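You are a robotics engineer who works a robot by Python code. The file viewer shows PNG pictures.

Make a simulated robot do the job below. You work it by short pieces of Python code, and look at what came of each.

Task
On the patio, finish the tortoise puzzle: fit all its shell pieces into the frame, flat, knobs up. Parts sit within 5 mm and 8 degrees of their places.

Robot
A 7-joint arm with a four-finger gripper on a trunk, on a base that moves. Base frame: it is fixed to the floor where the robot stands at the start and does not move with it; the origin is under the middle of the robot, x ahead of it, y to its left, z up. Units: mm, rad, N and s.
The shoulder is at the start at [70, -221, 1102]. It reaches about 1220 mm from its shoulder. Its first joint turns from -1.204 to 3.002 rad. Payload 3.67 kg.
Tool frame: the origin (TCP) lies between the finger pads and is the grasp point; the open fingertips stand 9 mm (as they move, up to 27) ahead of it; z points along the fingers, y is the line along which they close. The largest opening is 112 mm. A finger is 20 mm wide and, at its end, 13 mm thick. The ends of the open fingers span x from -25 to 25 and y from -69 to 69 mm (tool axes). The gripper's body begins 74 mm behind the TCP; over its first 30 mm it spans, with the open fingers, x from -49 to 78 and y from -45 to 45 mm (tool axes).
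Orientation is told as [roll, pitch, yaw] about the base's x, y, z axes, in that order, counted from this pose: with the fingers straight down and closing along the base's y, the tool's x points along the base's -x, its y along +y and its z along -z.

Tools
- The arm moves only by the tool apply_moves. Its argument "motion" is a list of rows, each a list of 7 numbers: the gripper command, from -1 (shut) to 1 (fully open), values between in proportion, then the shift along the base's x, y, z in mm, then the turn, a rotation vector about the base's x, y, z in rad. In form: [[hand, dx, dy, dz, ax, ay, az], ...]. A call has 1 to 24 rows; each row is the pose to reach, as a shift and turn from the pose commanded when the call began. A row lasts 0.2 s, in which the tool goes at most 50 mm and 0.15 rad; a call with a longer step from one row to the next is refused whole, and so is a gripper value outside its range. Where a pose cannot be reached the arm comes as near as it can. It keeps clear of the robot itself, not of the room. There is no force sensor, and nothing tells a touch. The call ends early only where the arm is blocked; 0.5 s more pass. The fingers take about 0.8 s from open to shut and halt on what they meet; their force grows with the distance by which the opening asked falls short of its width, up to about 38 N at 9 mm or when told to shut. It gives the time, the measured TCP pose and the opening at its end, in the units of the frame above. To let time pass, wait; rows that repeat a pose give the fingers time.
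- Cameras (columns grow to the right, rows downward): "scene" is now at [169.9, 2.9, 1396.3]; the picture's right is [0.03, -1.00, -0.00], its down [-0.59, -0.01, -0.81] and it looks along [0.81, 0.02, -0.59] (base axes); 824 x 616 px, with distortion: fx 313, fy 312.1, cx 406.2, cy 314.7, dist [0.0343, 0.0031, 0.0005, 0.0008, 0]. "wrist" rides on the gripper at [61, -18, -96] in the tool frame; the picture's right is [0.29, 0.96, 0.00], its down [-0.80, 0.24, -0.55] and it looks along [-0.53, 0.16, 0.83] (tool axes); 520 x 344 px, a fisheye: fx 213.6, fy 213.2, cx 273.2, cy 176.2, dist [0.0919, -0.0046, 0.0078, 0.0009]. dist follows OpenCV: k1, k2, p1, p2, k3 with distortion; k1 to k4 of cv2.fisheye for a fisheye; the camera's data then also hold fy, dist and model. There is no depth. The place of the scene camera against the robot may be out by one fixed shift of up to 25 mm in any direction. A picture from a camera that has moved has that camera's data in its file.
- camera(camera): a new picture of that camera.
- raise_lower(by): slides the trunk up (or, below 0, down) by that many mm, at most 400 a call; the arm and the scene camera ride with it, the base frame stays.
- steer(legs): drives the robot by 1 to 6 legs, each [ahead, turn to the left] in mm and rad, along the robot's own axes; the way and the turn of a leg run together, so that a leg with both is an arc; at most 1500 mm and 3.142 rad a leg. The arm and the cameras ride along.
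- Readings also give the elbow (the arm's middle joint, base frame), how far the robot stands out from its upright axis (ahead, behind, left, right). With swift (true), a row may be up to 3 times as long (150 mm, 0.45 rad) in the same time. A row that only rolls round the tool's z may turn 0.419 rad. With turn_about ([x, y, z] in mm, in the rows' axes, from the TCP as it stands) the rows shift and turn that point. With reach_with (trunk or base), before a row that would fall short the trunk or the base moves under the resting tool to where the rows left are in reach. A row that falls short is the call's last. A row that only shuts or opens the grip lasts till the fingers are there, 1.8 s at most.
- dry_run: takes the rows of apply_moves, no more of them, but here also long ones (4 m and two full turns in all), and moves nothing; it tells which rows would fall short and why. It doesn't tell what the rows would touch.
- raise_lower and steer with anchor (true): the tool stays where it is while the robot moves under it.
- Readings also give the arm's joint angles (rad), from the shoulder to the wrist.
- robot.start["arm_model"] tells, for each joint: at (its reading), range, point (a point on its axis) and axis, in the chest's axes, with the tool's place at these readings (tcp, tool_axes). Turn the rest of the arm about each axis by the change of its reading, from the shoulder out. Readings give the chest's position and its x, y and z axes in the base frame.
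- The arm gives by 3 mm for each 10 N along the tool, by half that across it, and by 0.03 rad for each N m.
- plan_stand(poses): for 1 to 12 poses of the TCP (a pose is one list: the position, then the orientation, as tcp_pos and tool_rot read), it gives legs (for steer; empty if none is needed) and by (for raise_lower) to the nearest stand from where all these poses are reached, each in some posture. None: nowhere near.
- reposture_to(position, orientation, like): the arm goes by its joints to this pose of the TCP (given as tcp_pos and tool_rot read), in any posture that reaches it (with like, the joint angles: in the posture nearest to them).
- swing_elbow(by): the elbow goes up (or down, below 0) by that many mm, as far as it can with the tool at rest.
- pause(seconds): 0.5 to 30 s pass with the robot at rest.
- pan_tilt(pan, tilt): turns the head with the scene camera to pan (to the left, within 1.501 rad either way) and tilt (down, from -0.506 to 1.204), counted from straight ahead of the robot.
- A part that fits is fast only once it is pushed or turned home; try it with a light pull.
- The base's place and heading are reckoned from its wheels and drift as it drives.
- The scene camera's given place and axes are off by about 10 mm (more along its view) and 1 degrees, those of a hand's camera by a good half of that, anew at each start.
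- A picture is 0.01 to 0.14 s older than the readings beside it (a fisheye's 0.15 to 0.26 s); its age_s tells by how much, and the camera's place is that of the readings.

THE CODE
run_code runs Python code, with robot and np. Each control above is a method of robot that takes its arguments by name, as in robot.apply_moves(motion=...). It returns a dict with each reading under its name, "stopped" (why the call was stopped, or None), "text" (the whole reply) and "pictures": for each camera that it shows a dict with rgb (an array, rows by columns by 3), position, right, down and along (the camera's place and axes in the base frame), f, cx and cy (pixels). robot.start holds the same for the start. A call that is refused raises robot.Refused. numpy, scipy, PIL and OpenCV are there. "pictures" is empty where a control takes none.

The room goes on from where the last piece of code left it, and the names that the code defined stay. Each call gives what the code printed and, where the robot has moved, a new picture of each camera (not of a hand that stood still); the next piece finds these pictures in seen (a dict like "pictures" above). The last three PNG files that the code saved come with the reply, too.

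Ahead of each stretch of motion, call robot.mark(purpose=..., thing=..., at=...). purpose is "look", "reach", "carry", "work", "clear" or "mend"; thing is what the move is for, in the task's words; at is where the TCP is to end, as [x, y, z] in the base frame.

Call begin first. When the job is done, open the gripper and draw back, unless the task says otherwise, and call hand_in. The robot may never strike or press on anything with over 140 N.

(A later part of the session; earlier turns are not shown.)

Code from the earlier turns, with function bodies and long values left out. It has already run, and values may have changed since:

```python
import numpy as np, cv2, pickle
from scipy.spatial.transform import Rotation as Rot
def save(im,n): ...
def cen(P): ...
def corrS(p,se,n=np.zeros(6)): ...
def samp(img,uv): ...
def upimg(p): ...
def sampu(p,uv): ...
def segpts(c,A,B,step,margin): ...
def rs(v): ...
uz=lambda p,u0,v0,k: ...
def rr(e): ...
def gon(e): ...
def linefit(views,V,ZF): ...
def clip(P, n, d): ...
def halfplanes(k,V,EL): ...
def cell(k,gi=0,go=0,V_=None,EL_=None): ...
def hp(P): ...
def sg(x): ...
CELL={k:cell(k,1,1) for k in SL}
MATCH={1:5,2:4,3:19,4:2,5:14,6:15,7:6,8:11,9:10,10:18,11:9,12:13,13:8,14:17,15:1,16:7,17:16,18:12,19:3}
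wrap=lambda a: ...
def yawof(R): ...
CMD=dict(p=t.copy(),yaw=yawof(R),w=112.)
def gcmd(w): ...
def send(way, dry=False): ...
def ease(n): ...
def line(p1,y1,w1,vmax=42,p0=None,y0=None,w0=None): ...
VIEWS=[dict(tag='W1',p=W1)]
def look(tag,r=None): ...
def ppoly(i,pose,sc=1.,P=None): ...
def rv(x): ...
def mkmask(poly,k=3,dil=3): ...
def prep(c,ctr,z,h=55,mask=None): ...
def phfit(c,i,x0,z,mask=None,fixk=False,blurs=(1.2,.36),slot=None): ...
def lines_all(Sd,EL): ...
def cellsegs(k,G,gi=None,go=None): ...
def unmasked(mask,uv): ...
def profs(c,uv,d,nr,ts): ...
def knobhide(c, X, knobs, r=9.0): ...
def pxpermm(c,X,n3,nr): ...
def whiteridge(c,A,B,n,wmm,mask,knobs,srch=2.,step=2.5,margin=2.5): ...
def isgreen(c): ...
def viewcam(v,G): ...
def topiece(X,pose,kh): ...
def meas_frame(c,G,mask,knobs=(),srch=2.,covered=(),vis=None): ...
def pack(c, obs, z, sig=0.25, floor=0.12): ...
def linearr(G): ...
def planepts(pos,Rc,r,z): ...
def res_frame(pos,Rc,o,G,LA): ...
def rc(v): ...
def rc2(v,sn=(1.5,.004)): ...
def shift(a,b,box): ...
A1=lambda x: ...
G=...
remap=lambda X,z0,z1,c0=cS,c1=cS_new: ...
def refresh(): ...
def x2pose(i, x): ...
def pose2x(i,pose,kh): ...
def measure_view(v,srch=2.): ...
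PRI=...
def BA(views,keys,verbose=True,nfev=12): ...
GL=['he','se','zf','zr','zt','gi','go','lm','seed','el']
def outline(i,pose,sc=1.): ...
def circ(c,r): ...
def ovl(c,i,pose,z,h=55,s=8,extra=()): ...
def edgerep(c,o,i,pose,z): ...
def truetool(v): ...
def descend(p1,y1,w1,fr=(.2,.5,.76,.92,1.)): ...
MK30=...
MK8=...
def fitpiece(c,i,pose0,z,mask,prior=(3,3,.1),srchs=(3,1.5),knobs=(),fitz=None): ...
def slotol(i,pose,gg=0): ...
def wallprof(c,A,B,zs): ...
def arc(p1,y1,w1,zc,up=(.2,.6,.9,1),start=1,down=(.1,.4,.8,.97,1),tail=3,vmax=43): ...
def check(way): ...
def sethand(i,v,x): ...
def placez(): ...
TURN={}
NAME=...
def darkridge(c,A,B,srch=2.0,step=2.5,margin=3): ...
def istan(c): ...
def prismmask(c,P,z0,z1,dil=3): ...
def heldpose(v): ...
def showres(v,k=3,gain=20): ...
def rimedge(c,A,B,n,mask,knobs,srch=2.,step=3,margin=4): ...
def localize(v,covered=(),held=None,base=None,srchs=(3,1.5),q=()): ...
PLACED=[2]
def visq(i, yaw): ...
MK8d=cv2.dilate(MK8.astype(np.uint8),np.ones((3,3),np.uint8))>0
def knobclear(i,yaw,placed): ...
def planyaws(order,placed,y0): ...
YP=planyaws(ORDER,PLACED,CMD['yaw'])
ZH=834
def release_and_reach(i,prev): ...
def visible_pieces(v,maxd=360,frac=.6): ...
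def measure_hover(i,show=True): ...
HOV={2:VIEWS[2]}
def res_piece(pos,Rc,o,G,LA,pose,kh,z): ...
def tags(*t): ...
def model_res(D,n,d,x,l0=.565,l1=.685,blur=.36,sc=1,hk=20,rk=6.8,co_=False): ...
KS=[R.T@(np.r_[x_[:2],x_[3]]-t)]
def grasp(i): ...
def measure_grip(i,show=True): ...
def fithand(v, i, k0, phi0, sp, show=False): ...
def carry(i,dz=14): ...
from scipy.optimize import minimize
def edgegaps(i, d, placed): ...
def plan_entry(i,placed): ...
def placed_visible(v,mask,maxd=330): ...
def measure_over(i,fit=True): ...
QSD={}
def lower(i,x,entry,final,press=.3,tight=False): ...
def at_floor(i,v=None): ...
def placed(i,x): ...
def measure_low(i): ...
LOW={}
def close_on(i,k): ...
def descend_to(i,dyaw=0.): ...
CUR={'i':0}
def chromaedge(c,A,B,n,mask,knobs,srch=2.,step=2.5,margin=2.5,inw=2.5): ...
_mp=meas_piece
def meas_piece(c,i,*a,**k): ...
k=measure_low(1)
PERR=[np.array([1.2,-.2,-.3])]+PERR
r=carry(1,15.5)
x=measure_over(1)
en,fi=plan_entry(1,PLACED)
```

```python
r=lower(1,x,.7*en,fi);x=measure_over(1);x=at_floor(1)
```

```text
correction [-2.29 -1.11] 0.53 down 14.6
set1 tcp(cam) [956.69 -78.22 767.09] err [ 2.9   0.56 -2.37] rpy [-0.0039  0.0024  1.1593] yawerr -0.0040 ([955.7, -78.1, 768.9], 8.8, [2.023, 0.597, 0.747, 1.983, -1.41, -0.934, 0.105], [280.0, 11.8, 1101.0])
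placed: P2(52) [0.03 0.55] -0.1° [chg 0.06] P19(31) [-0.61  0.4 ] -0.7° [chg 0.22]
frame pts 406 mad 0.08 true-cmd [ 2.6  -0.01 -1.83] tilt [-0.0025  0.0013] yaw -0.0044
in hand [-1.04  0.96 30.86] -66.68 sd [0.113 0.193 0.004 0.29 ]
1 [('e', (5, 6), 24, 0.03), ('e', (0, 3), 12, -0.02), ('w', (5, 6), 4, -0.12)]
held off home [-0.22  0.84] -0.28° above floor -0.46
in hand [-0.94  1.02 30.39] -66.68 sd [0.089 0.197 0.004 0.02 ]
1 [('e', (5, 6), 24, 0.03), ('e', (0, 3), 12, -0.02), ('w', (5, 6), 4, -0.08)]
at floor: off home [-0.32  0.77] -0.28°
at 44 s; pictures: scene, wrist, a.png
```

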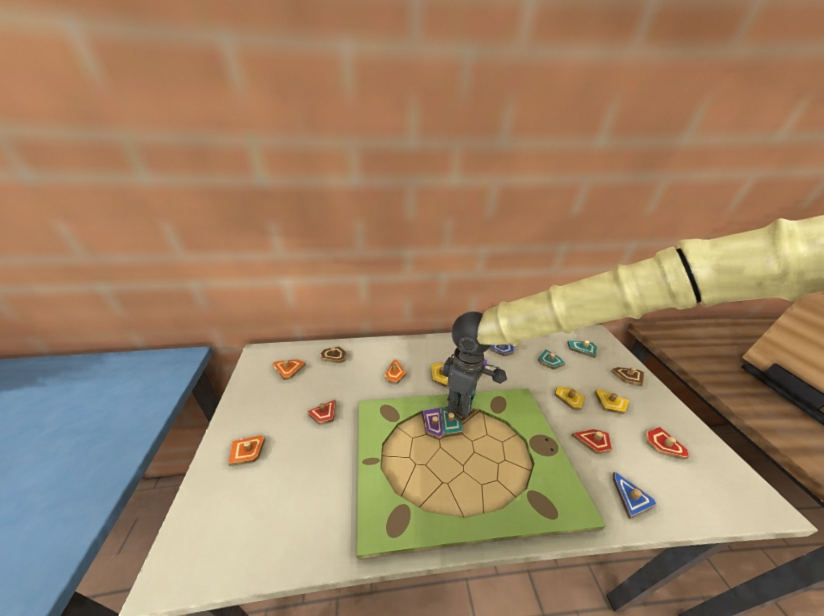

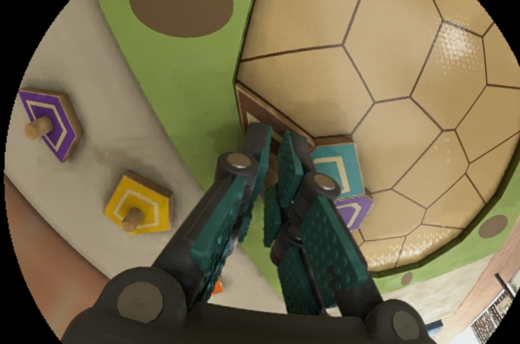

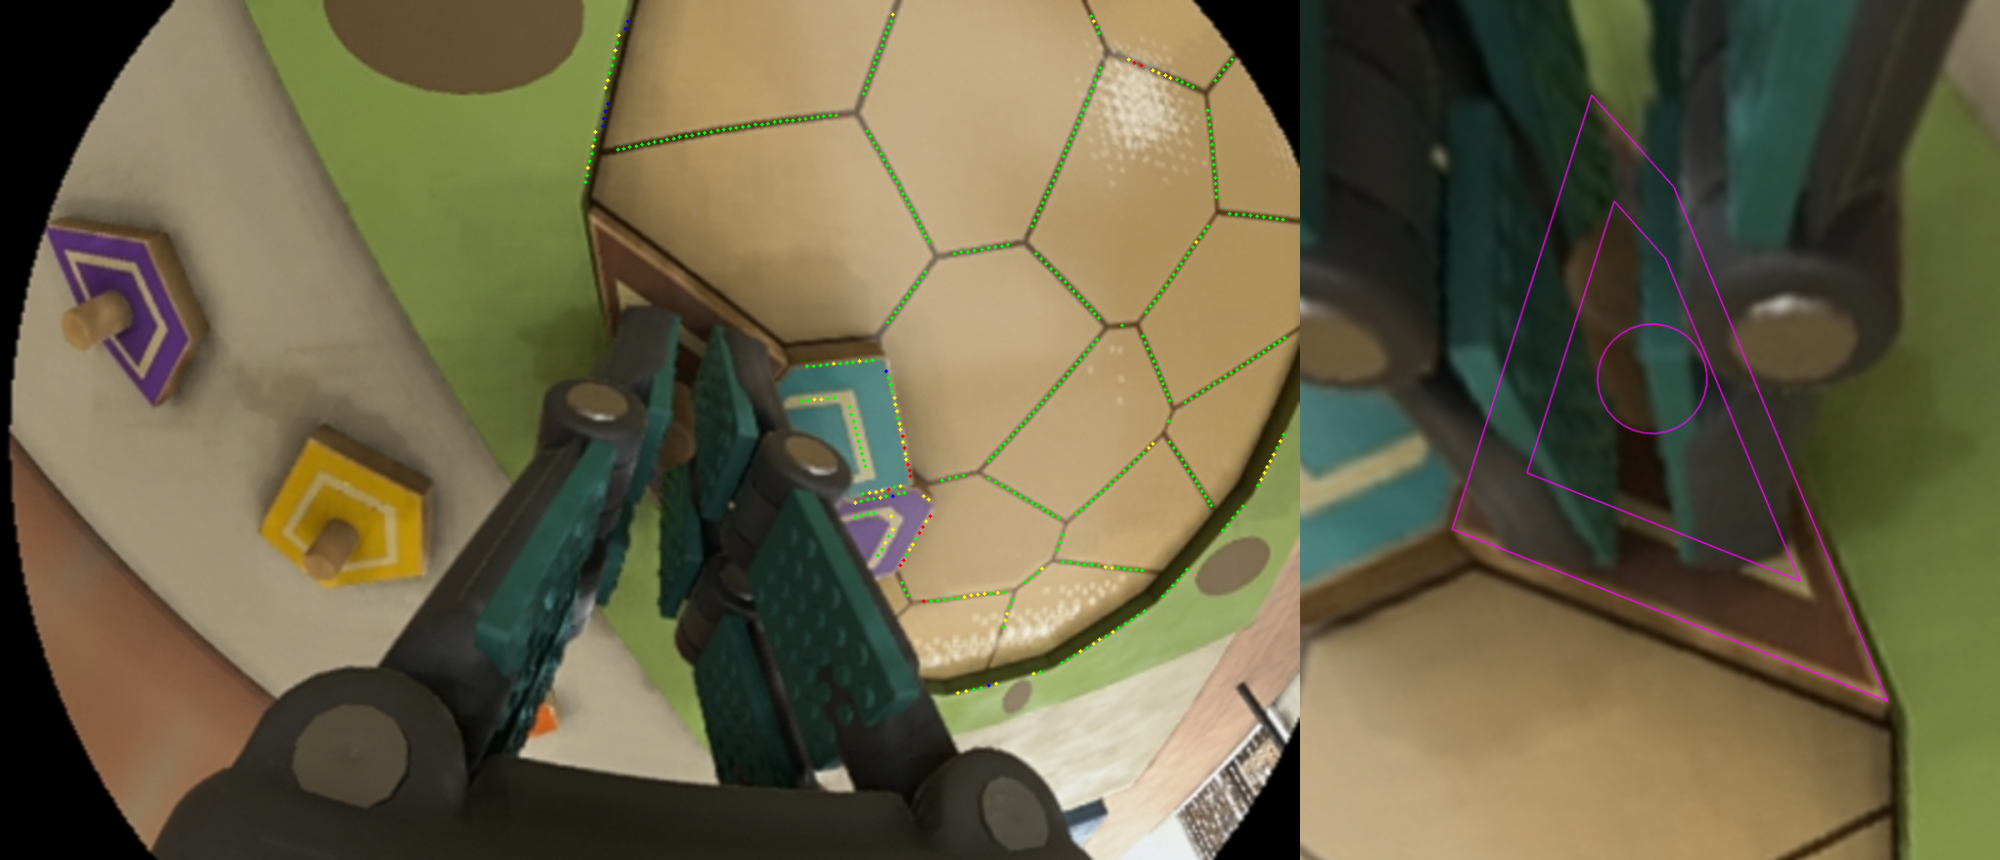

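```python
def globalBA(verbose=1,extra=()):
    use=tags('W1','hover2b','low2','grip2','over2','set2d','S1')+[v for v in VIEWS if v['tag'][:4]=='over' and v['tag']!='over2']+[v for v in list(HOV.values())+list(LOW.values()) if v['tag']!='hover2b']+list(extra)
    # pieces on the table and in the frame get their own pose per pair of views
    alias={};vs=[]
    for v in use:
        u=dict(v)
        if v['tag'].startswith(('hover','low')) and v['tag'] not in('hover2b','low2'):
            i=int(''.join(ch for ch in v['tag'] if ch.isdigit()));u['op']={i:v['op'][i]}
        elif v['tag'] in('hover2b','low2','grip2','over2','set2d'): u['op']={i:o for i,o in v['op'].items() if i==2 or (i not in HOV and i not in MOVEDP)}
        vs.append(u)
    keys=sorted({'%s%d'%(a,i) for v in vs for i in v.get('op',{}) for a in('p','kh')}|{'q%d'%i for v in vs for i in v.get('oq',{})})
    for k in list(PRI):
        if k[0]=='q': PRI.pop(k)
    off={i:np.r_[G['q%d'%i][:2]-G['kh%d'%i],G['q%d'%i][2]] for i in PLACED}
    BA(vs,[k for k in GL if k!='he']+['eb','zq']+keys,verbose=verbose)
    for i in PLACED:
        if 'q%d'%i not in keys: G['q%d'%i]=off[i]+np.r_[G['kh%d'%i],0]
    print('zq-zf',(G['zq']-G['zf']).round(2),{i:(tuple((G['q%d'%i][:2]-G['kh%d'%i]).round(2).tolist()),round(float(np.degrees(G['q%d'%i][2])),1)) for i in PLACED})
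MOVEDP={3}
placed(1,x)
for v in tags('hover2b','low2','grip2','over2','set2d','hover19'):
    c=viewcam(v,G);v['op']={i:pack(c,meas_piece(c,i,G['p%d'%i],G['zt'][0],G,v['mask'],srch=1.5),G['zt'][0]) for i in v['op'] if i in(2,8,9,19)}
globalBA(extra=tags('set1'))
```

```text
cost 165 4656 it 2
se [17.7942  6.999  10.8148  0.0016  0.019  -0.0173] +- [3.6898 3.6522 3.2246 0.0042 0.0041 0.0036]
zf [727.7192] +- [0.4023]
zr [736.5597] +- [0.4034]
zt [727.5467] +- [0.8978]
gi [0.5637] +- [0.1533]
go [0.7067] +- [0.2823]
lm [0.624] +- [0.0047]
el [845.1985 -69.4022 124.3061 167.8863   0.2217   0.3121] +- [0.353  0.4199 0.2318 0.3187 0.002  0.0028]
eb [-0.9237  0.    ] +- [0.1682 0.0001]
zq [738.6663] +- [1.0625]
zq-zf [10.95] {2: ((0.28, 0.02), 0.5), 19: ((-0.19, -0.61), -0.4), 1: ((-0.32, 0.77), -0.3)}
at 44 s; pictures: none, as the robot has not moved
```

```python
for tg,i in(('set1',9),('set1',8),('over19',7),('set19',7),('low1',3),('grip19',17),('set2d',8)):
    v=tags(tg)[0];c=viewcam(v,G);zt=G['zt'][0];x_,e=phfit(c,i,pose2x(i,G['p%d'%i],G['kh%d'%i]),zt,MK8d);po,kh=x2pose(i,x_);old=G['kh%d'%i];G['kh%d'%i]=kh
    xx,o,sd=fitpiece(c,i,po,zt,MK8d);P=outline(i,xx[:3]);G['kh%d'%i]=old;zs=np.arange(3,-14,-.2)
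    for A,B in zip(P,np.roll(P,-1,0)):
        d=B-A;n=np.array([d[1],-d[0]])/np.hypot(*d);n*=np.sign(n@(A-P.mean(0)));lean=n@(c['position'][:2]-A)/(c['position'][2]-zt)
        if lean>.55 and np.hypot(*d)>15:
            l=wallprof(c,A,B,zt+zs)[:,1];gd=np.gradient(l);a=np.argmin(np.where((zs<1.5)&(zs>-3),gd,0));b=np.argmax(np.where(zs<-7,gd,-9))
            print(tg,i,round(lean,2),'top %.1f bottom %.1f'%(zs[a],zs[b]))
```

```text
set1 9 1.26 top -0.4 bottom -9.4
set1 8 1.06 top -0.2 bottom -9.8
over19 7 1.13 top -0.6 bottom -10.0
over19 7 0.89 top -0.6 bottom -10.2
set19 7 1.21 top -0.6 bottom -10.0
set19 7 0.98 top -0.6 bottom -10.0
low1 3 1.23 top -0.6 bottom -9.8
grip19 17 0.61 top -2.0 bottom -11.0
grip19 17 0.73 top -0.4 bottom -9.8
set2d 8 0.71 top 0.4 bottom -11.4
set2d 8 1.1 top -0.0 bottom -9.8
at 44 s; pictures: none, as the robot has not moved
```

```python
TH=9.8
_BA=BA
def globalBA(verbose=1,extra=()):
    use=tags('W1','hover2b','low2','grip2','over2','set2d','S1')+[v for v in VIEWS if v['tag'][:4]=='over' and v['tag']!='over2']+[v for v in list(HOV.values())+list(LOW.values()) if v['tag'] not in('hover2b',)]+list(extra)
    vs=[]
    for v in use:
        u=dict(v);u['oq']={}
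        if v['tag'].startswith(('hover','low')) and v['tag'] not in('hover2b','low2'):
            i=int(''.join(ch for ch in v['tag'] if ch.isdigit()));u['op']={i:v['op'][i]}
        elif v['tag'] in('hover2b','low2','grip2','over2','set2d'): u['op']={i:o for i,o in v['op'].items() if i==2}
        vs.append(u)
    keys=sorted({'%s%d'%(a,i) for v in vs for i in v.get('op',{}) for a in('p','kh')})
    off={i:np.r_[G['q%d'%i][:2]-G['kh%d'%i],G['q%d'%i][2]] for i in PLACED};rest=[i for i in MATCH if 'kh%d'%i not in keys];ko={i:G['kh%d'%i]-cen(CELL[MATCH[i]])[0] for i in rest}
    BA(vs,[k for k in GL if k!='he']+['eb']+keys,verbose=verbose);G['zq']=G['zf']+TH
    for i in rest: G['kh%d'%i]=ko[i]+cen(CELL[MATCH[i]])[0]
    for i in PLACED: G['q%d'%i]=off[i]+np.r_[G['kh%d'%i],0]
G['q2']=np.r_[G['kh2']+[.04,.47],-.003];G['q19']=np.r_[G['kh19']+[-.4,.1],-.008]
globalBA()
def release_and_reach(i,prev,yaw=None):
    y1=YP[i][0]-TURN[i] if yaw is None else yaw;tgt=G['p%d'%i][:2]-[1,-.5];p0=CMD['p'].copy();w0=CMD['w'];CMD['w']=22
    way=arc([*tgt,ZH],y1,52,838,up=(.12,.42,.78,.95,1),start=2,down=(.4,.85,1,1),tail=2);CMD['w']=w0
    print('rows',len(way),'yaw',round(np.degrees(y1),1))
    if not check(way+[(np.r_[tgt,z],y1,30) for z in(800,758)]): raise RuntimeError('reach')
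    robot.mark(purpose='clear',thing=NAME[prev]+' shell piece',at=[float(p0[0]),float(p0[1]),float(p0[2]+30)])
    r=send([(p0,CMD['yaw'],22)])
    robot.mark(purpose='reach',thing=NAME[i]+' shell piece',at=[*map(float,tgt),760.])
    r=send(way)
    if r['stopped']: raise RuntimeError('stopped')
    look('hover%d'%i,r);return r
def pick(i,prev,yaw=None):
    release_and_reach(i,prev,yaw);e=measure_hover(i,False)
    if e>.4: save(ovl(viewcam(HOV[i],G),i,G['p%d'%i],G['zt'][0]),'a.png');raise RuntimeError('poor match')
    descend_to(i);k=measure_low(i);close_on(i,k)
def bring(i):
    r=carry(i,15.5)
    if r is None or r['stopped']: raise RuntimeError('carry')
    x=measure_over(i);return (x,*plan_entry(i,PLACED))
pick(7,1)
```

```text
cost 111 3768 it 1
se [17.44    6.8347 10.7515  0.0014  0.0195 -0.0175] +- [3.7042 3.671  3.244  0.0042 0.0041 0.0036]
zf [727.8184] +- [0.4253]
zr [736.6753] +- [0.4275]
zt [727.4915] +- [1.2224]
gi [0.5663] +- [0.1599]
go [0.9916] +- [0.3655]
lm [0.6258] +- [0.0056]
el [845.1847 -69.3581 124.3245 167.8557   0.2224   0.3126] +- [0.3754 0.4591 0.2461 0.3394 0.0021 0.0029]
eb [-0.8892  0.    ] +- [0.1823 0.0001]
rows 12 yaw 70.2
hover7 tcp(cam) [1085.72  101.1   833.17] err [ 1.59 -0.38 -0.83] rpy [-0.0006  0.0053  1.2213] yawerr -0.0038 ([1085.1, 101.1, 834.6], 51.5, [1.922, 0.278, 0.948, 1.504, -1.157, -1.112, -0.113], [280.0, 11.7, 1101.1])
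P 7 pose [1082.816  101.543    0.515] kh [ 930.41 -117.33] photometric kh [0.66 1.09] rms 0.10 n 98 e 14.2 view dz -0.58 [4, 6, 7]
descent [ -2.37  -0.67 -73.1 ] z 760.7
low7 tcp(cam) [1082.65  101.78  759.11] err [ 0.89  0.97 -1.59] rpy [0.0016 0.0052 1.2209] yawerr -0.0041 ([1083.5, 102.8, 758.8], 29.4, [1.845, 0.251, 0.902, 1.487, -1.204, -1.028, -0.093], [280.0, 12.1, 1100.7])
knob in tool [-0.57  0.05 31.19] n 54 rms 0.11 kh [ 930.52 -117.18] [4, 6, 7] tool vs cmd [-0.61  0.76 -0.53]
grip7 tcp(cam) [1082.48  101.46  758.91] err [ 0.08  1.36 -1.79] rpy [-0.0003  0.0047  1.2202] yawerr -0.0048 ([1083.7, 100.3, 758.5], 8.3, [1.847, 0.253, 0.901, 1.489, -1.203, -1.028, -0.096], [280.0, 11.9, 1100.7])
in hand [-1.16  0.8  31.08] -40.64 sd [0.09  0.102 0.004 0.189]
7 [('e', (6, 16), 10, 0.15), ('e', (6, 17), 22, -0.08), ('e', (6, 7), 11, 0.1)]
turned in the grip -0.17°
at 50 s; pictures: scene, wrist, b.png, c.png
```

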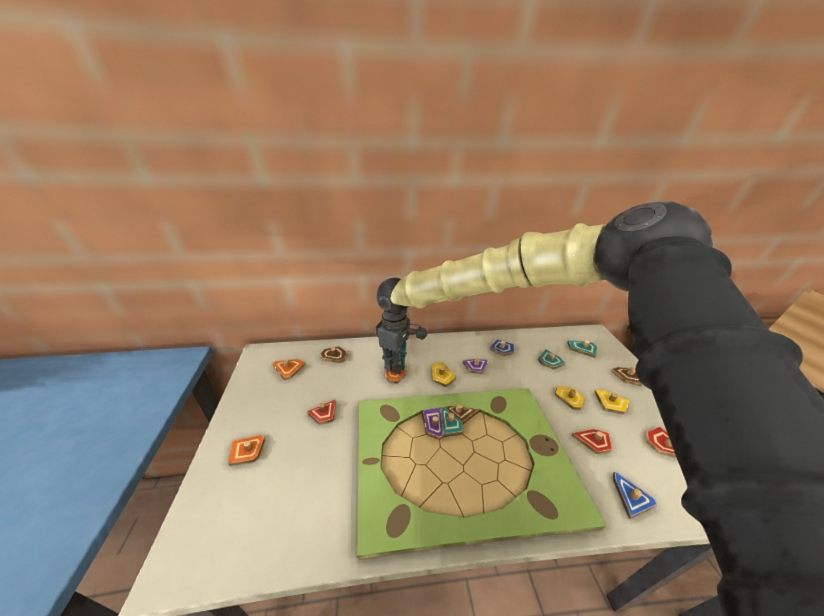

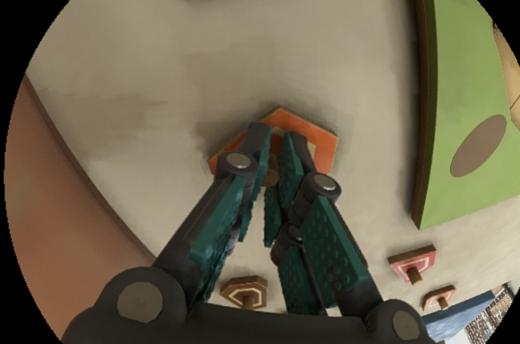

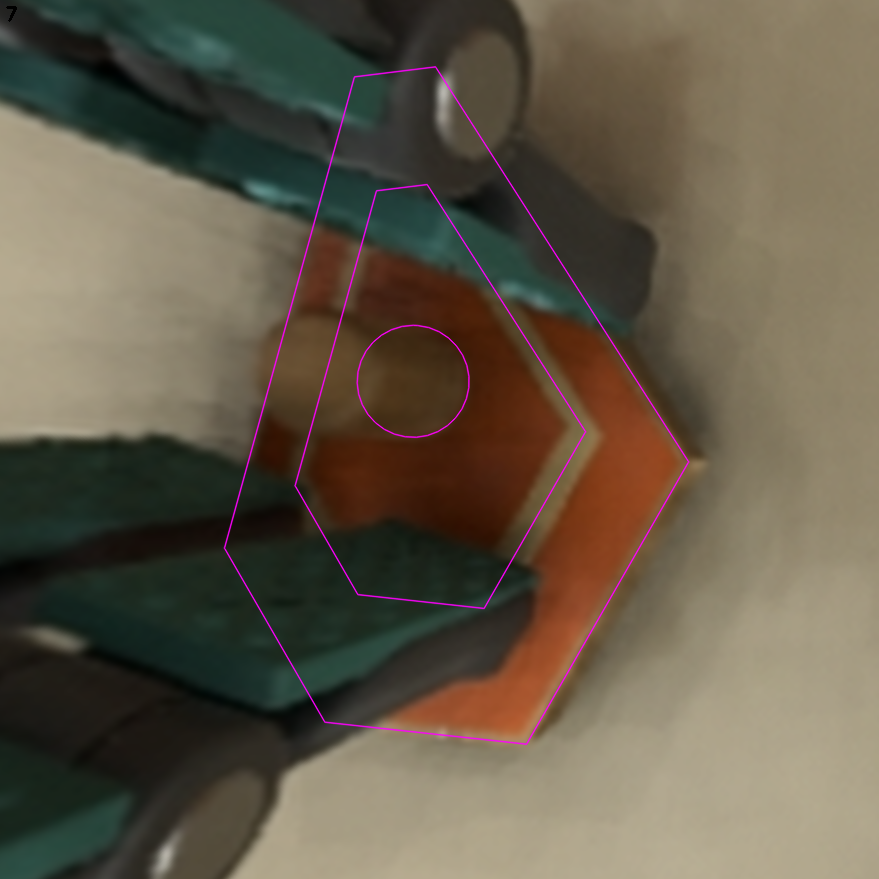

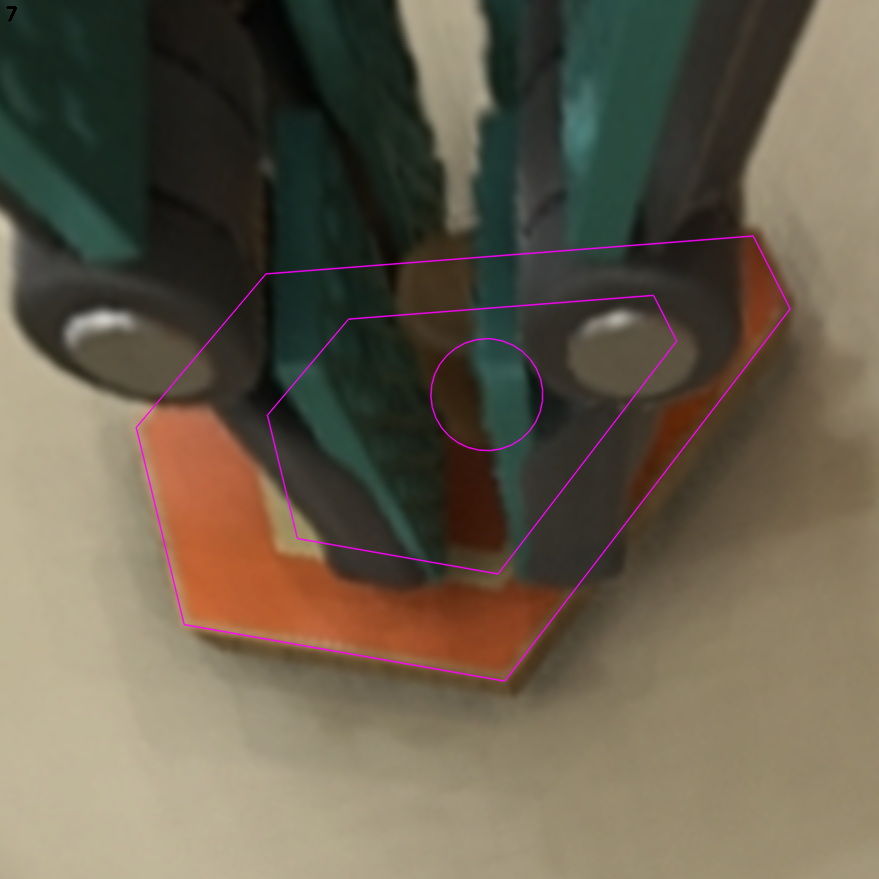

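```python
x,en,fi=bring(7)
```

```text
rows 13 yaw 40.6
over7 tcp(cam) [ 929.46 -118.56  784.67] err [ 0.8  -0.43 -0.47] rpy [ 0.0032 -0.0002  0.7114] yawerr 0.0031 ([929.9, -117.3, 783.6], 8.3, [2.121, 0.651, 0.653, 2.068, -1.396, -0.895, 0.531], [280.0, 11.7, 1100.9])
placed: P2(15) [0.02 0.45] -0.1° [chg 0.03] P19(28) [-0.41  0.18] -0.5° [chg 0.08]
frame pts 481 mad 0.09 true-cmd [ 1.32 -0.32 -2.25] tilt [ 0.003  -0.0014] yaw 0.0004
in hand [-1.15  0.77 30.92] -39.99 sd [0.101 0.113 0.005 0.263]
7 [('e', (6, 16), 10, 0.1), ('e', (6, 17), 22, 0.0), ('e', (6, 7), 9, 0.07)]
held off home [-0.19  0.17] 0.62° above floor 14.36
entry [-1.806 -0.816  0.003] min gap 2.33 | final [ 0.018  0.151 -0.   ] min gap 1.03 | nominal min gap 0.99
at 53 s; pictures: scene, wrist, a.png
```

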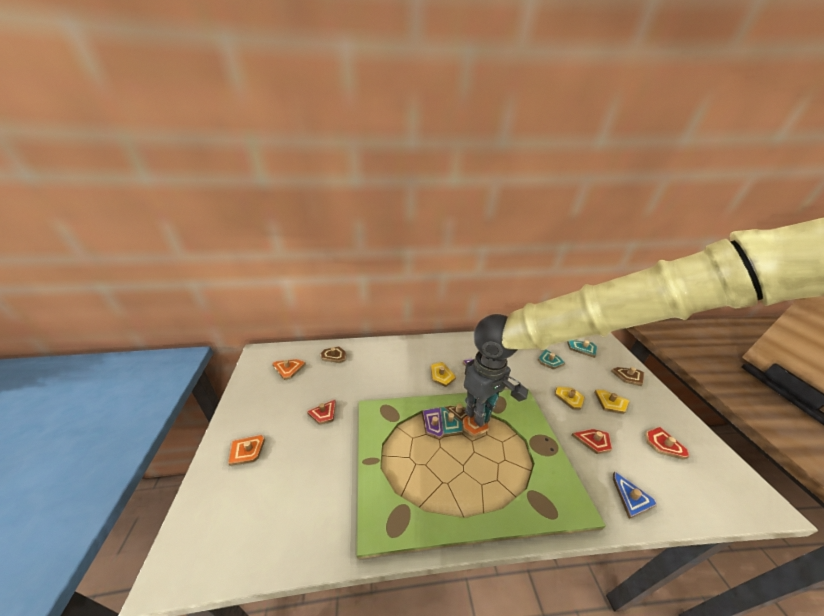

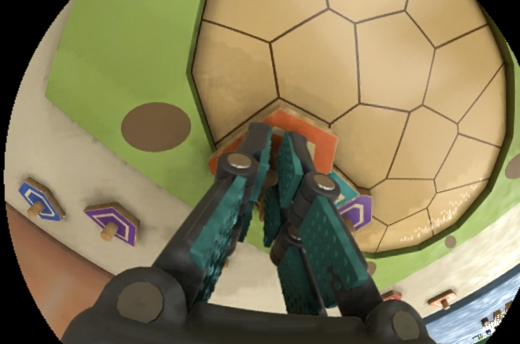

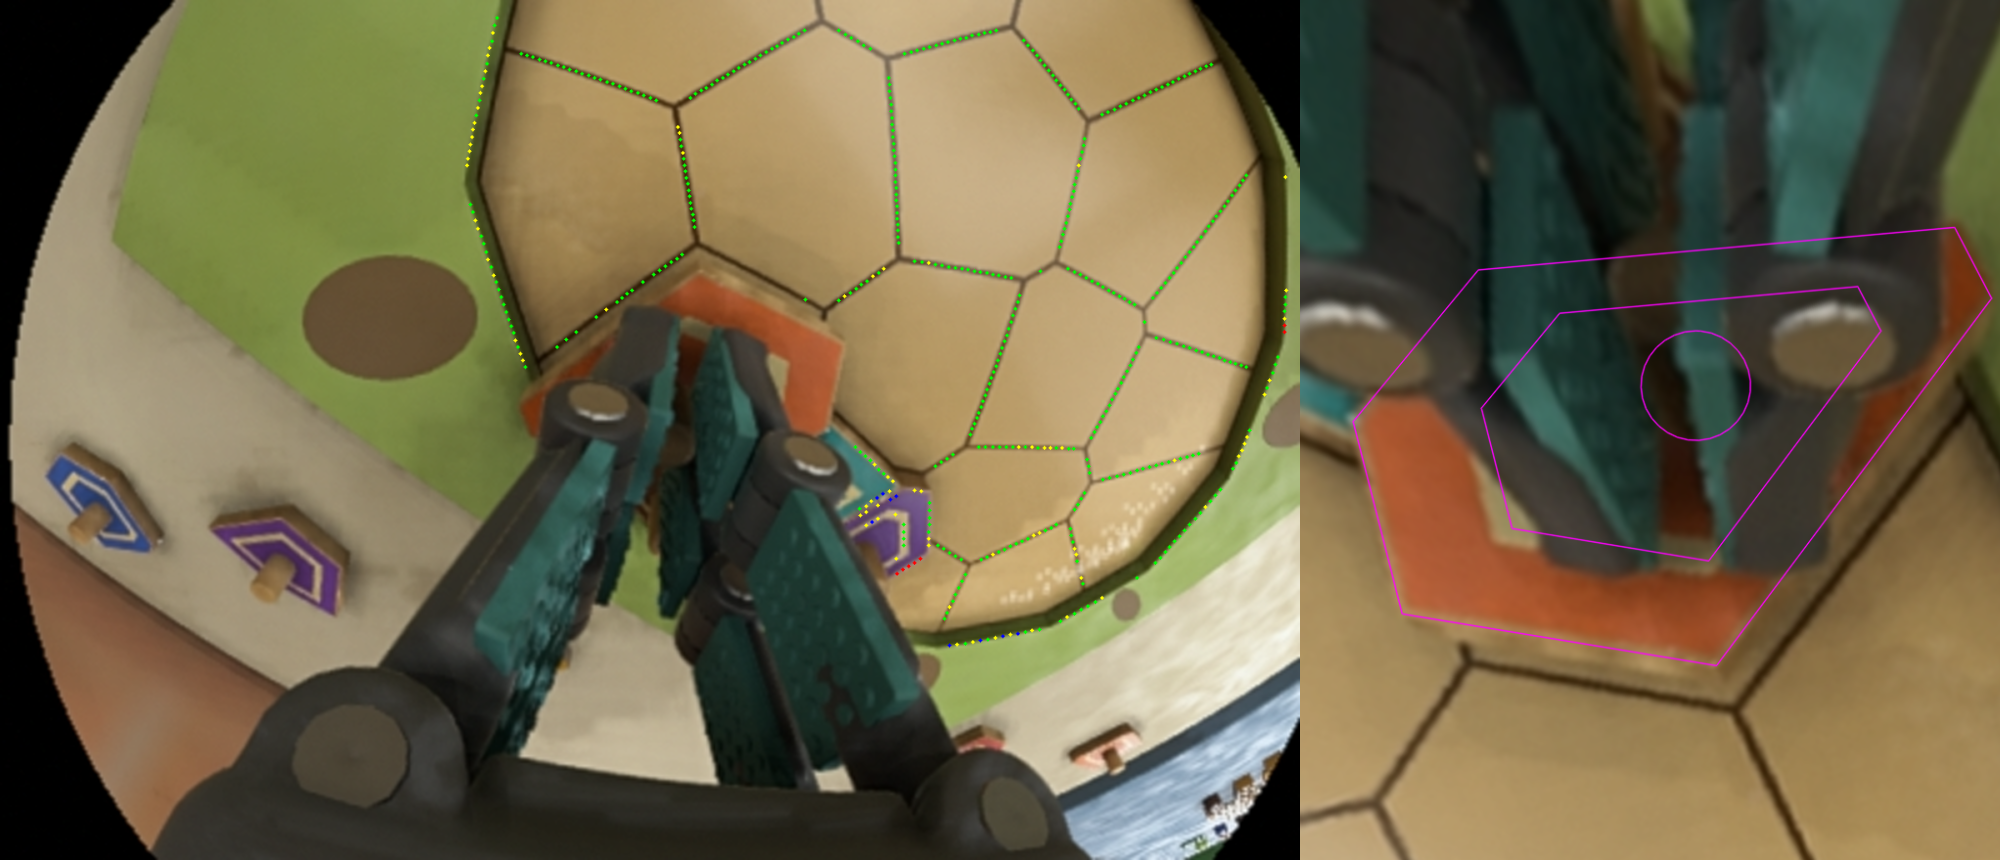

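```python
def settle(i,x,en,fi,tight=False):
    v0=VIEWS[-1];r=lower(i,x,en,fi,tight=tight)
    if r['stopped']: raise RuntimeError('stopped')
    x=measure_over(i);h=x[3]-G['zq'][0];v=VIEWS[-1]
    print('move error',((truetool(v)[0]-v['cmd']['p'])-(truetool(v0)[0]-v0['cmd']['p'])).round(2))
    if h<1.6: x=at_floor(i)
    d=np.r_[x[:2]-G['kh%d'%i],x[2]];E=edgegaps(i,None,PLACED)
    print('gaps',[(e[0],e[1],round(float(e[2]-e[3]@d),2)) for e in E if e[0]!='free'],'intrusion %.2f'%max([e[3]@d for e in E if e[0]=='free']+[-9]))
    return x
x=settle(7,x,.25*en,fi)
```

```text
correction [-0.26 -0.37] -0.58 down 14.7
set7 tcp(cam) [ 929.43 -118.72  769.36] err [ 0.56 -0.57 -1.12] rpy [ 0.0027 -0.0018  0.7018] yawerr 0.0047 ([930.1, -119.2, 770.8], 8.3, [2.096, 0.646, 0.648, 2.061, -1.421, -0.88, 0.55], [278.6, 11.3, 1102.3])
placed: P19(30) [-0.43  0.24] -0.6° [chg 0.06]
frame pts 466 mad 0.09 true-cmd [ 1.38 -1.19 -1.52] tilt [ 0.0038 -0.0012] yaw 0.0029
in hand [-1.16  0.74 30.79] -39.95 sd [0.1   0.113 0.005 0.262]
7 [('e', (6, 16), 10, 0.09), ('e', (6, 17), 22, 0.0), ('e', (6, 7), 9, 0.03)]
held off home [ 0.09 -0.73] 0.16° above floor 0.56
move error [ 0.05 -0.87  0.74]
in hand [-1.25  0.86 31.35] -40.1 sd [0.09  0.096 0.005 0.02 ]
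7 [('e', (6, 16), 10, 0.15), ('e', (6, 17), 22, -0.02), ('e', (6, 7), 9, 0.1)]
at floor: off home [ 0.09 -0.57] 0.01°
gaps [('nb', 1, 1.58), ('nb', 1, 1.89), ('nb', 2, 2.16), ('nb', 2, 2.22), ('rim', 0, 0.69), ('rim', 0, 0.69)] intrusion 0.58
at 55 s; pictures: scene, wrist, a.png
```

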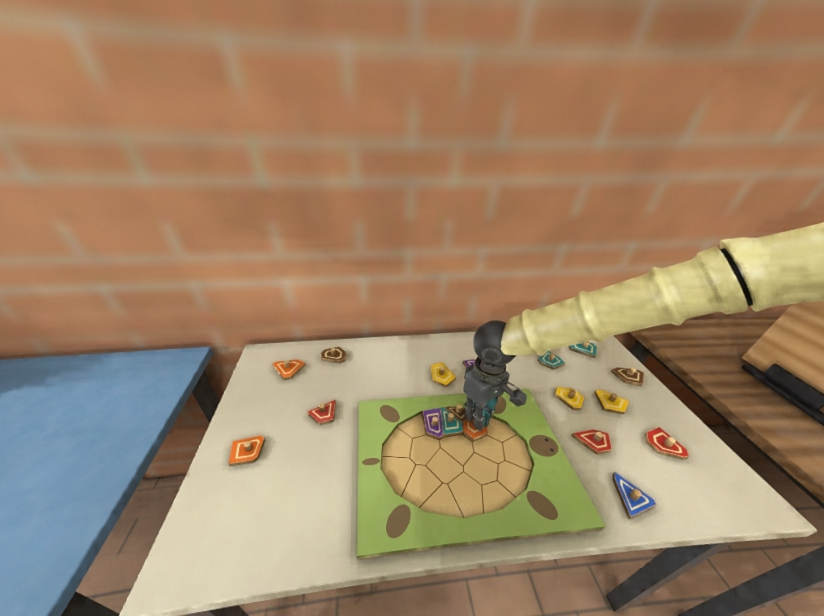

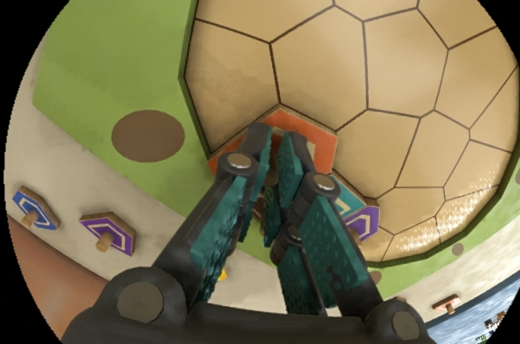

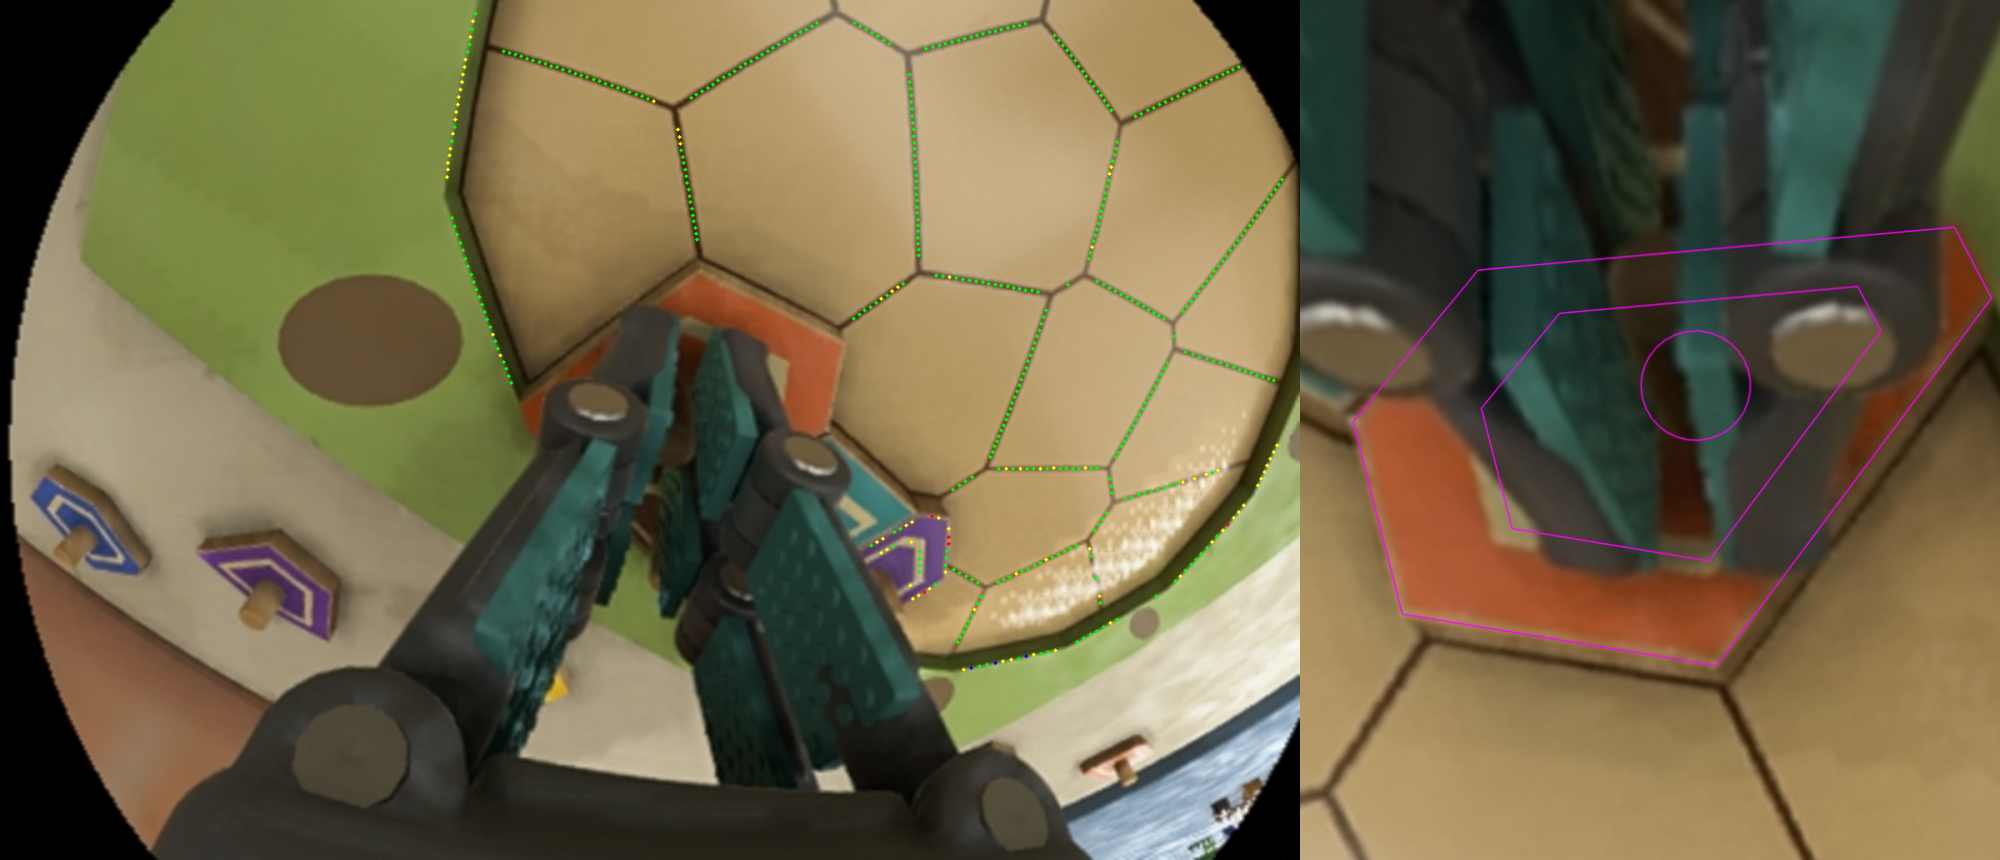

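```python
def plan_entry(i,placed):
    E=edgegaps(i,None,placed);S=np.array([1,1,1/40]);ob=[e for e in E if e[0]!='free'];fr=[e for e in E if e[0]=='free']
    g0=np.array([e[2]-(.2 if e[0]=='rim' else 0) for e in ob]);J=np.array([e[3] for e in ob]).reshape(-1,3)*S;Jf=np.array([e[3] for e in fr]).reshape(-1,3)*S
    en=minimize(lambda d:np.exp(-3*(g0-J@d)).sum()+.01*(d@d+2*d[2]**2),np.zeros(3)).x
    fi=minimize(lambda d:(np.exp(-6*(g0-J@d))).sum()+.07*np.exp(2*Jf@d).sum()+.15*(d@d+3*d[2]**2),np.zeros(3)).x if len(fr) else en
    if len(ob): print('entry',(en*S).round(3),'min gap %.2f'%(g0-J@en).min(),'| final',(fi*S).round(3),'min gap %.2f'%(g0-J@fi).min(),'| nominal min gap %.2f'%g0.min())
    return en*S,fi*S
MK22=cv2.erode((MK30|MK8).astype(np.uint8),np.ones((1,1),np.uint8))>0
def letgo(i,x,nudge=None):
    p0,y0=CMD['p'].copy(),CMD['yaw'];way=[];x=x.copy()
    if nudge is not None:
        d=np.r_[G['kh%d'%i]+nudge[:2]-x[:2],nudge[2]-x[2]];p0[:2]+=d[:2];y0+=d[2];x[:3]+=d;print('nudge',d.round(3));send([(p0,y0,2),(p0,y0,2)])
    robot.mark(purpose='clear',thing=NAME[i]+' shell piece',at=[float(p0[0]),float(p0[1]),float(p0[2]+30)])
    r=send([(p0,y0,24)]);look('open%d'%i,r);v=VIEWS[-1];placed(i,x);QSD[i]=np.array([.5,.5,.01]);check_placed(v,MK22,[i])
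def check_placed(v,mask,force=(),sn=(1.2,.003),maxd=330):
    G['n_'+v['tag']]=np.zeros(6);v['sn']=sn;cov=[MATCH[j] for j in PLACED];q=sorted(set(placed_visible(v,mask,maxd))|set(force))
    localize(v,covered=cov,base=mask,srchs=(4,2),q=[j for j in q if j not in force] if len(PLACED)>8 else ())
    old={j:G['q%d'%j].copy() for j in q}
    for j in q: PRI['q%d'%j]=(old[j],QSD.get(j,np.array([.3,.3,.008])))
    for sr in(2.5,1.5):
        c=viewcam(v,G);v['oq']={j:o for j in q for o in[pack(c,meas_piece(c,j,G['q%d'%j],G['zq'][0],G,mask,v['knobs'],srch=sr),G['zq'][0])] if o is not None and len(o['w'])>5}
        BA([v],['q%d'%j for j in v['oq']],verbose=0)
    for j in v['oq']:
        if len(v['oq'][j]['w'])>30: QSD[j]=np.array([.15,.15,.004])
    print('placed:',' '.join('P%d(%d) %s %.1f° [%.2f]'%(j,len(o['w']),(G['q%d'%j][:2]-G['kh%d'%j]).round(2),np.degrees(G['q%d'%j][2]),np.linalg.norm(G['q%d'%j][:2]-old[j][:2])) for j,o in v['oq'].items()))
    print('true-cmd',(truetool(v)[0]-v['cmd']['p']).round(2))
def release_and_reach(i,prev=None,yaw=None):
    y1=YP[i][0]-TURN[i] if yaw is None else yaw;tgt=G['p%d'%i][:2]-[1,-.5]
    way=arc([*tgt,ZH],y1,52,838,up=(.12,.42,.78,.95,1),start=2,down=(.4,.85,1,1),tail=2)
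    print('rows',len(way),'yaw',round(np.degrees(y1),1))
    if not check(way+[(np.r_[tgt,z],y1,30) for z in(800,758)]): raise RuntimeError('reach')
    robot.mark(purpose='reach',thing=NAME[i]+' shell piece',at=[*map(float,tgt),760.])
    r=send(way)
    if r['stopped']: raise RuntimeError('stopped')
    look('hover%d'%i,r);return r
en,fi=plan_entry(7,PLACED);letgo(7,x,fi);save(showres(VIEWS[-1]),'a.png')
```

```text
entry [-1.277 -0.378  0.001] min gap 1.82 | final [ 0.27  0.33 -0.  ] min gap 0.67 | nominal min gap 0.79
nudge [ 0.183  0.904 -0.001]
open7 tcp(cam) [ 929.68 -117.49  770.47] err [ 0.62 -0.25 -0.02] rpy [0.0042 0.0001 0.7002] yawerr 0.0036 ([929.8, -116.9, 770.6], 23.5, [2.096, 0.644, 0.649, 2.059, -1.419, -0.88, 0.55], [278.6, 11.4, 1102.3])
placed: P7(36) [ 0.33 -0.07] 0.3° [0.40] P19(19) [-0.43  0.26] -0.6° [0.02]
true-cmd [ 1.51 -1.34 -0.84]
at 56 s; pictures: scene, wrist, a.png
```

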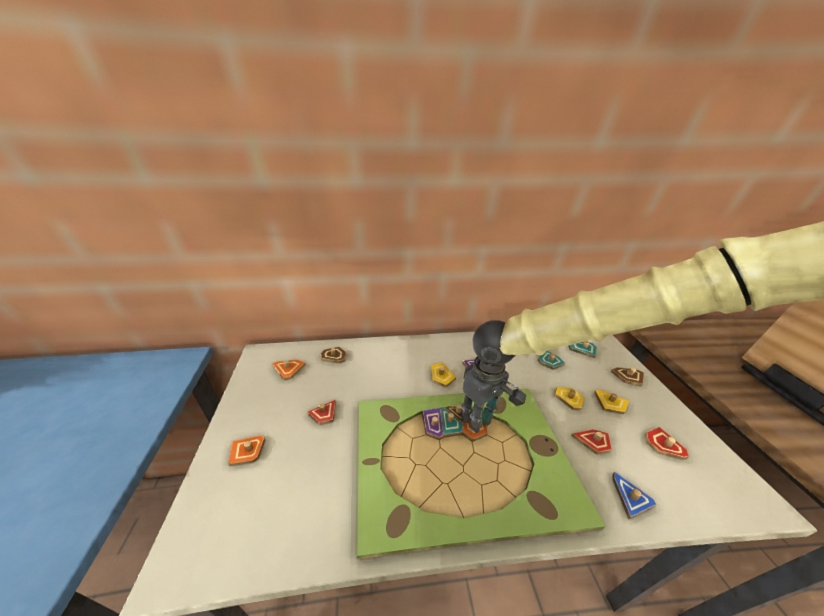

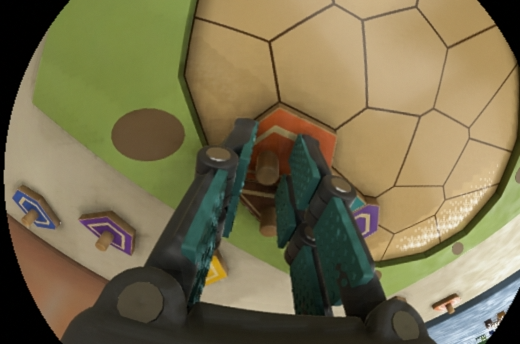

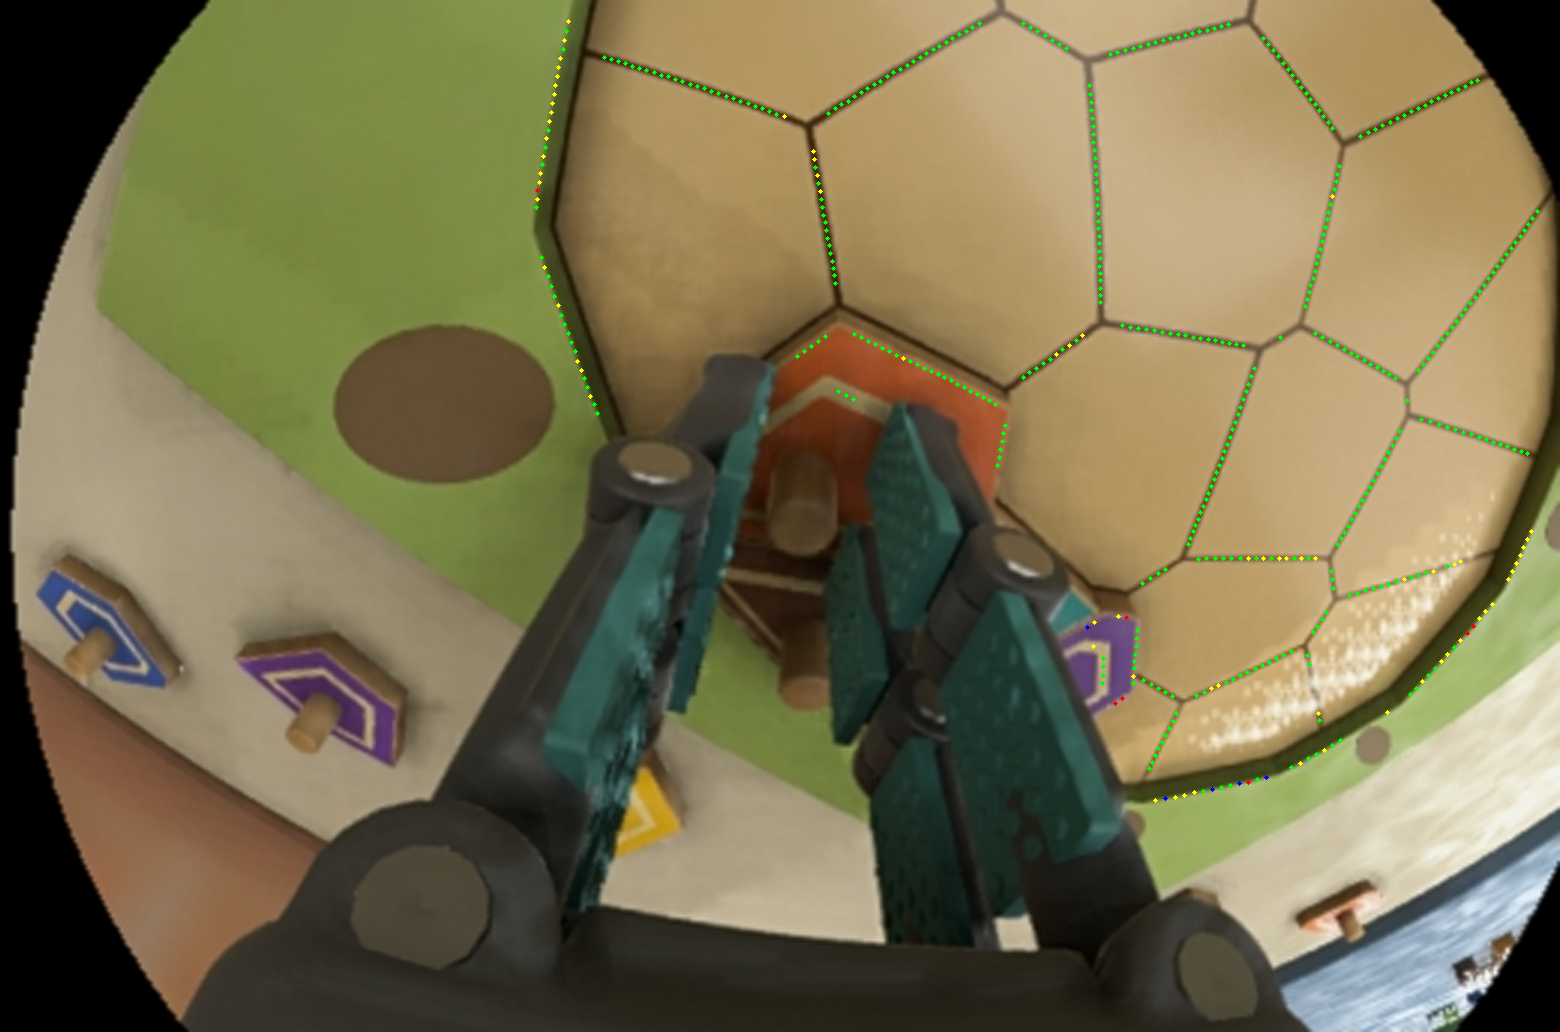

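```python
MK22=mkmask([(705,353),(777,362),(760,430),(727,580),(688,710),(668,712),(575,910),(868,935),(870,800),(853,770),(856,745),(835,743),(824,590),(843,525),(866,520),(866,470),(895,402),(955,420),(995,528),(1050,535),(1075,580),(1060,620),(1160,895),(1250,930),(1300,1032),(190,1032),(230,960),(275,920),(320,850),(432,800),(520,640),(586,520),(590,460),(625,435),(665,435),(698,385)],dil=2)
pick(16,7);x,en,fi=bring(16)
```

```text
rows 13 yaw -2.9
hover16 tcp(cam) [ 929.14 -394.87  832.18] err [ 1.67 -0.58 -1.82] rpy [ 0.0012  0.0024 -0.0523] yawerr -0.0019 ([928.3, -394.8, 832.6], 52.0, [2.478, 1.131, 0.347, 2.023, -1.396, -1.105, 0.768], [279.6, 11.7, 1101.2])
P 16 pose [ 930.165 -393.739    0.732] kh [ 923.53 -172.53] photometric kh [0.07 0.84] rms 0.13 n 108 e 7.6 view dz 0.15 [14, 16, 17]
descent [ -0.11   0.3  -72.83] z 760.8
low16 tcp(cam) [ 926.8  -395.    758.58] err [-0.55 -1.01 -2.26] rpy [ 0.0031  0.0013 -0.0492] yawerr 0.0012 ([928.0, -395.1, 758.6], 30.1, [2.321, 1.103, 0.353, 1.997, -1.47, -0.976, 0.803], [280.0, 10.8, 1104.0])
knob in tool [-2.53  0.66 29.74] n 38 rms 0.18 kh [ 923.53 -172.58] [14, 16, 17] tool vs cmd [-1.21  0.33 -2.05]
grip16 tcp(cam) [ 931.1  -396.06  758.63] err [ 2.34 -1.77 -2.96] rpy [ 0.0012  0.0014 -0.0506] yawerr -0.0002 ([929.7, -394.7, 758.8], 8.3, [2.321, 1.101, 0.354, 1.993, -1.464, -0.977, 0.799], [279.9, 11.0, 1104.0])
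in hand [-0.84  0.62 30.43] 42.29 sd [0.113 0.126 0.009 0.194]
16 [('e', (7, 17), 10, 0.01), ('e', (7, 6), 3, 0.2), ('e', (7, 8), 9, 0.09), ('w', (7, 17), 3, -0.11)]
turned in the grip -2.57°
rows 12 yaw -42.3
over16 tcp(cam) [ 922.41 -171.94  783.12] err [ 1.23  0.22 -2.03] rpy [ 0.0012  0.005  -0.7326] yawerr 0.0065 ([921.5, -170.7, 783.8], 8.3, [2.21, 0.693, 0.52, 2.098, -1.374, -0.836, 1.887], [278.9, 12.0, 1101.7])
placed: P2(112) [0.04 0.53] -0.1° [chg 0.08] P19(112) [-0.44  0.36] -0.4° [chg 0.09] P1(104) [-0.25  0.64] -0.4° [chg 0.15] P7(105) [ 0.33 -0.16] 0.4° [chg 0.09]
frame pts 171 mad 0.09 true-cmd [-0.07  1.42 -2.47] tilt [0.0013 0.0062] yaw 0.0048
in hand [-0.85  0.6  30.4 ] 41.97 sd [0.124 0.122 0.009 0.277]
16 [('e', (7, 17), 11, 0.08), ('e', (7, 6), 3, -0.06), ('e', (7, 8), 9, -0.01), ('w', (7, 17), 3, -0.07)]
held off home [-1.51  1.87] -0.10° above floor 14.65
entry [-2.013 -0.738 -0.002] min gap 1.34 | final [0.209 0.146 0.001] min gap 0.63 | nominal min gap 0.74
at 64 s; pictures: scene, wrist, b.png, c.png, a.png
```

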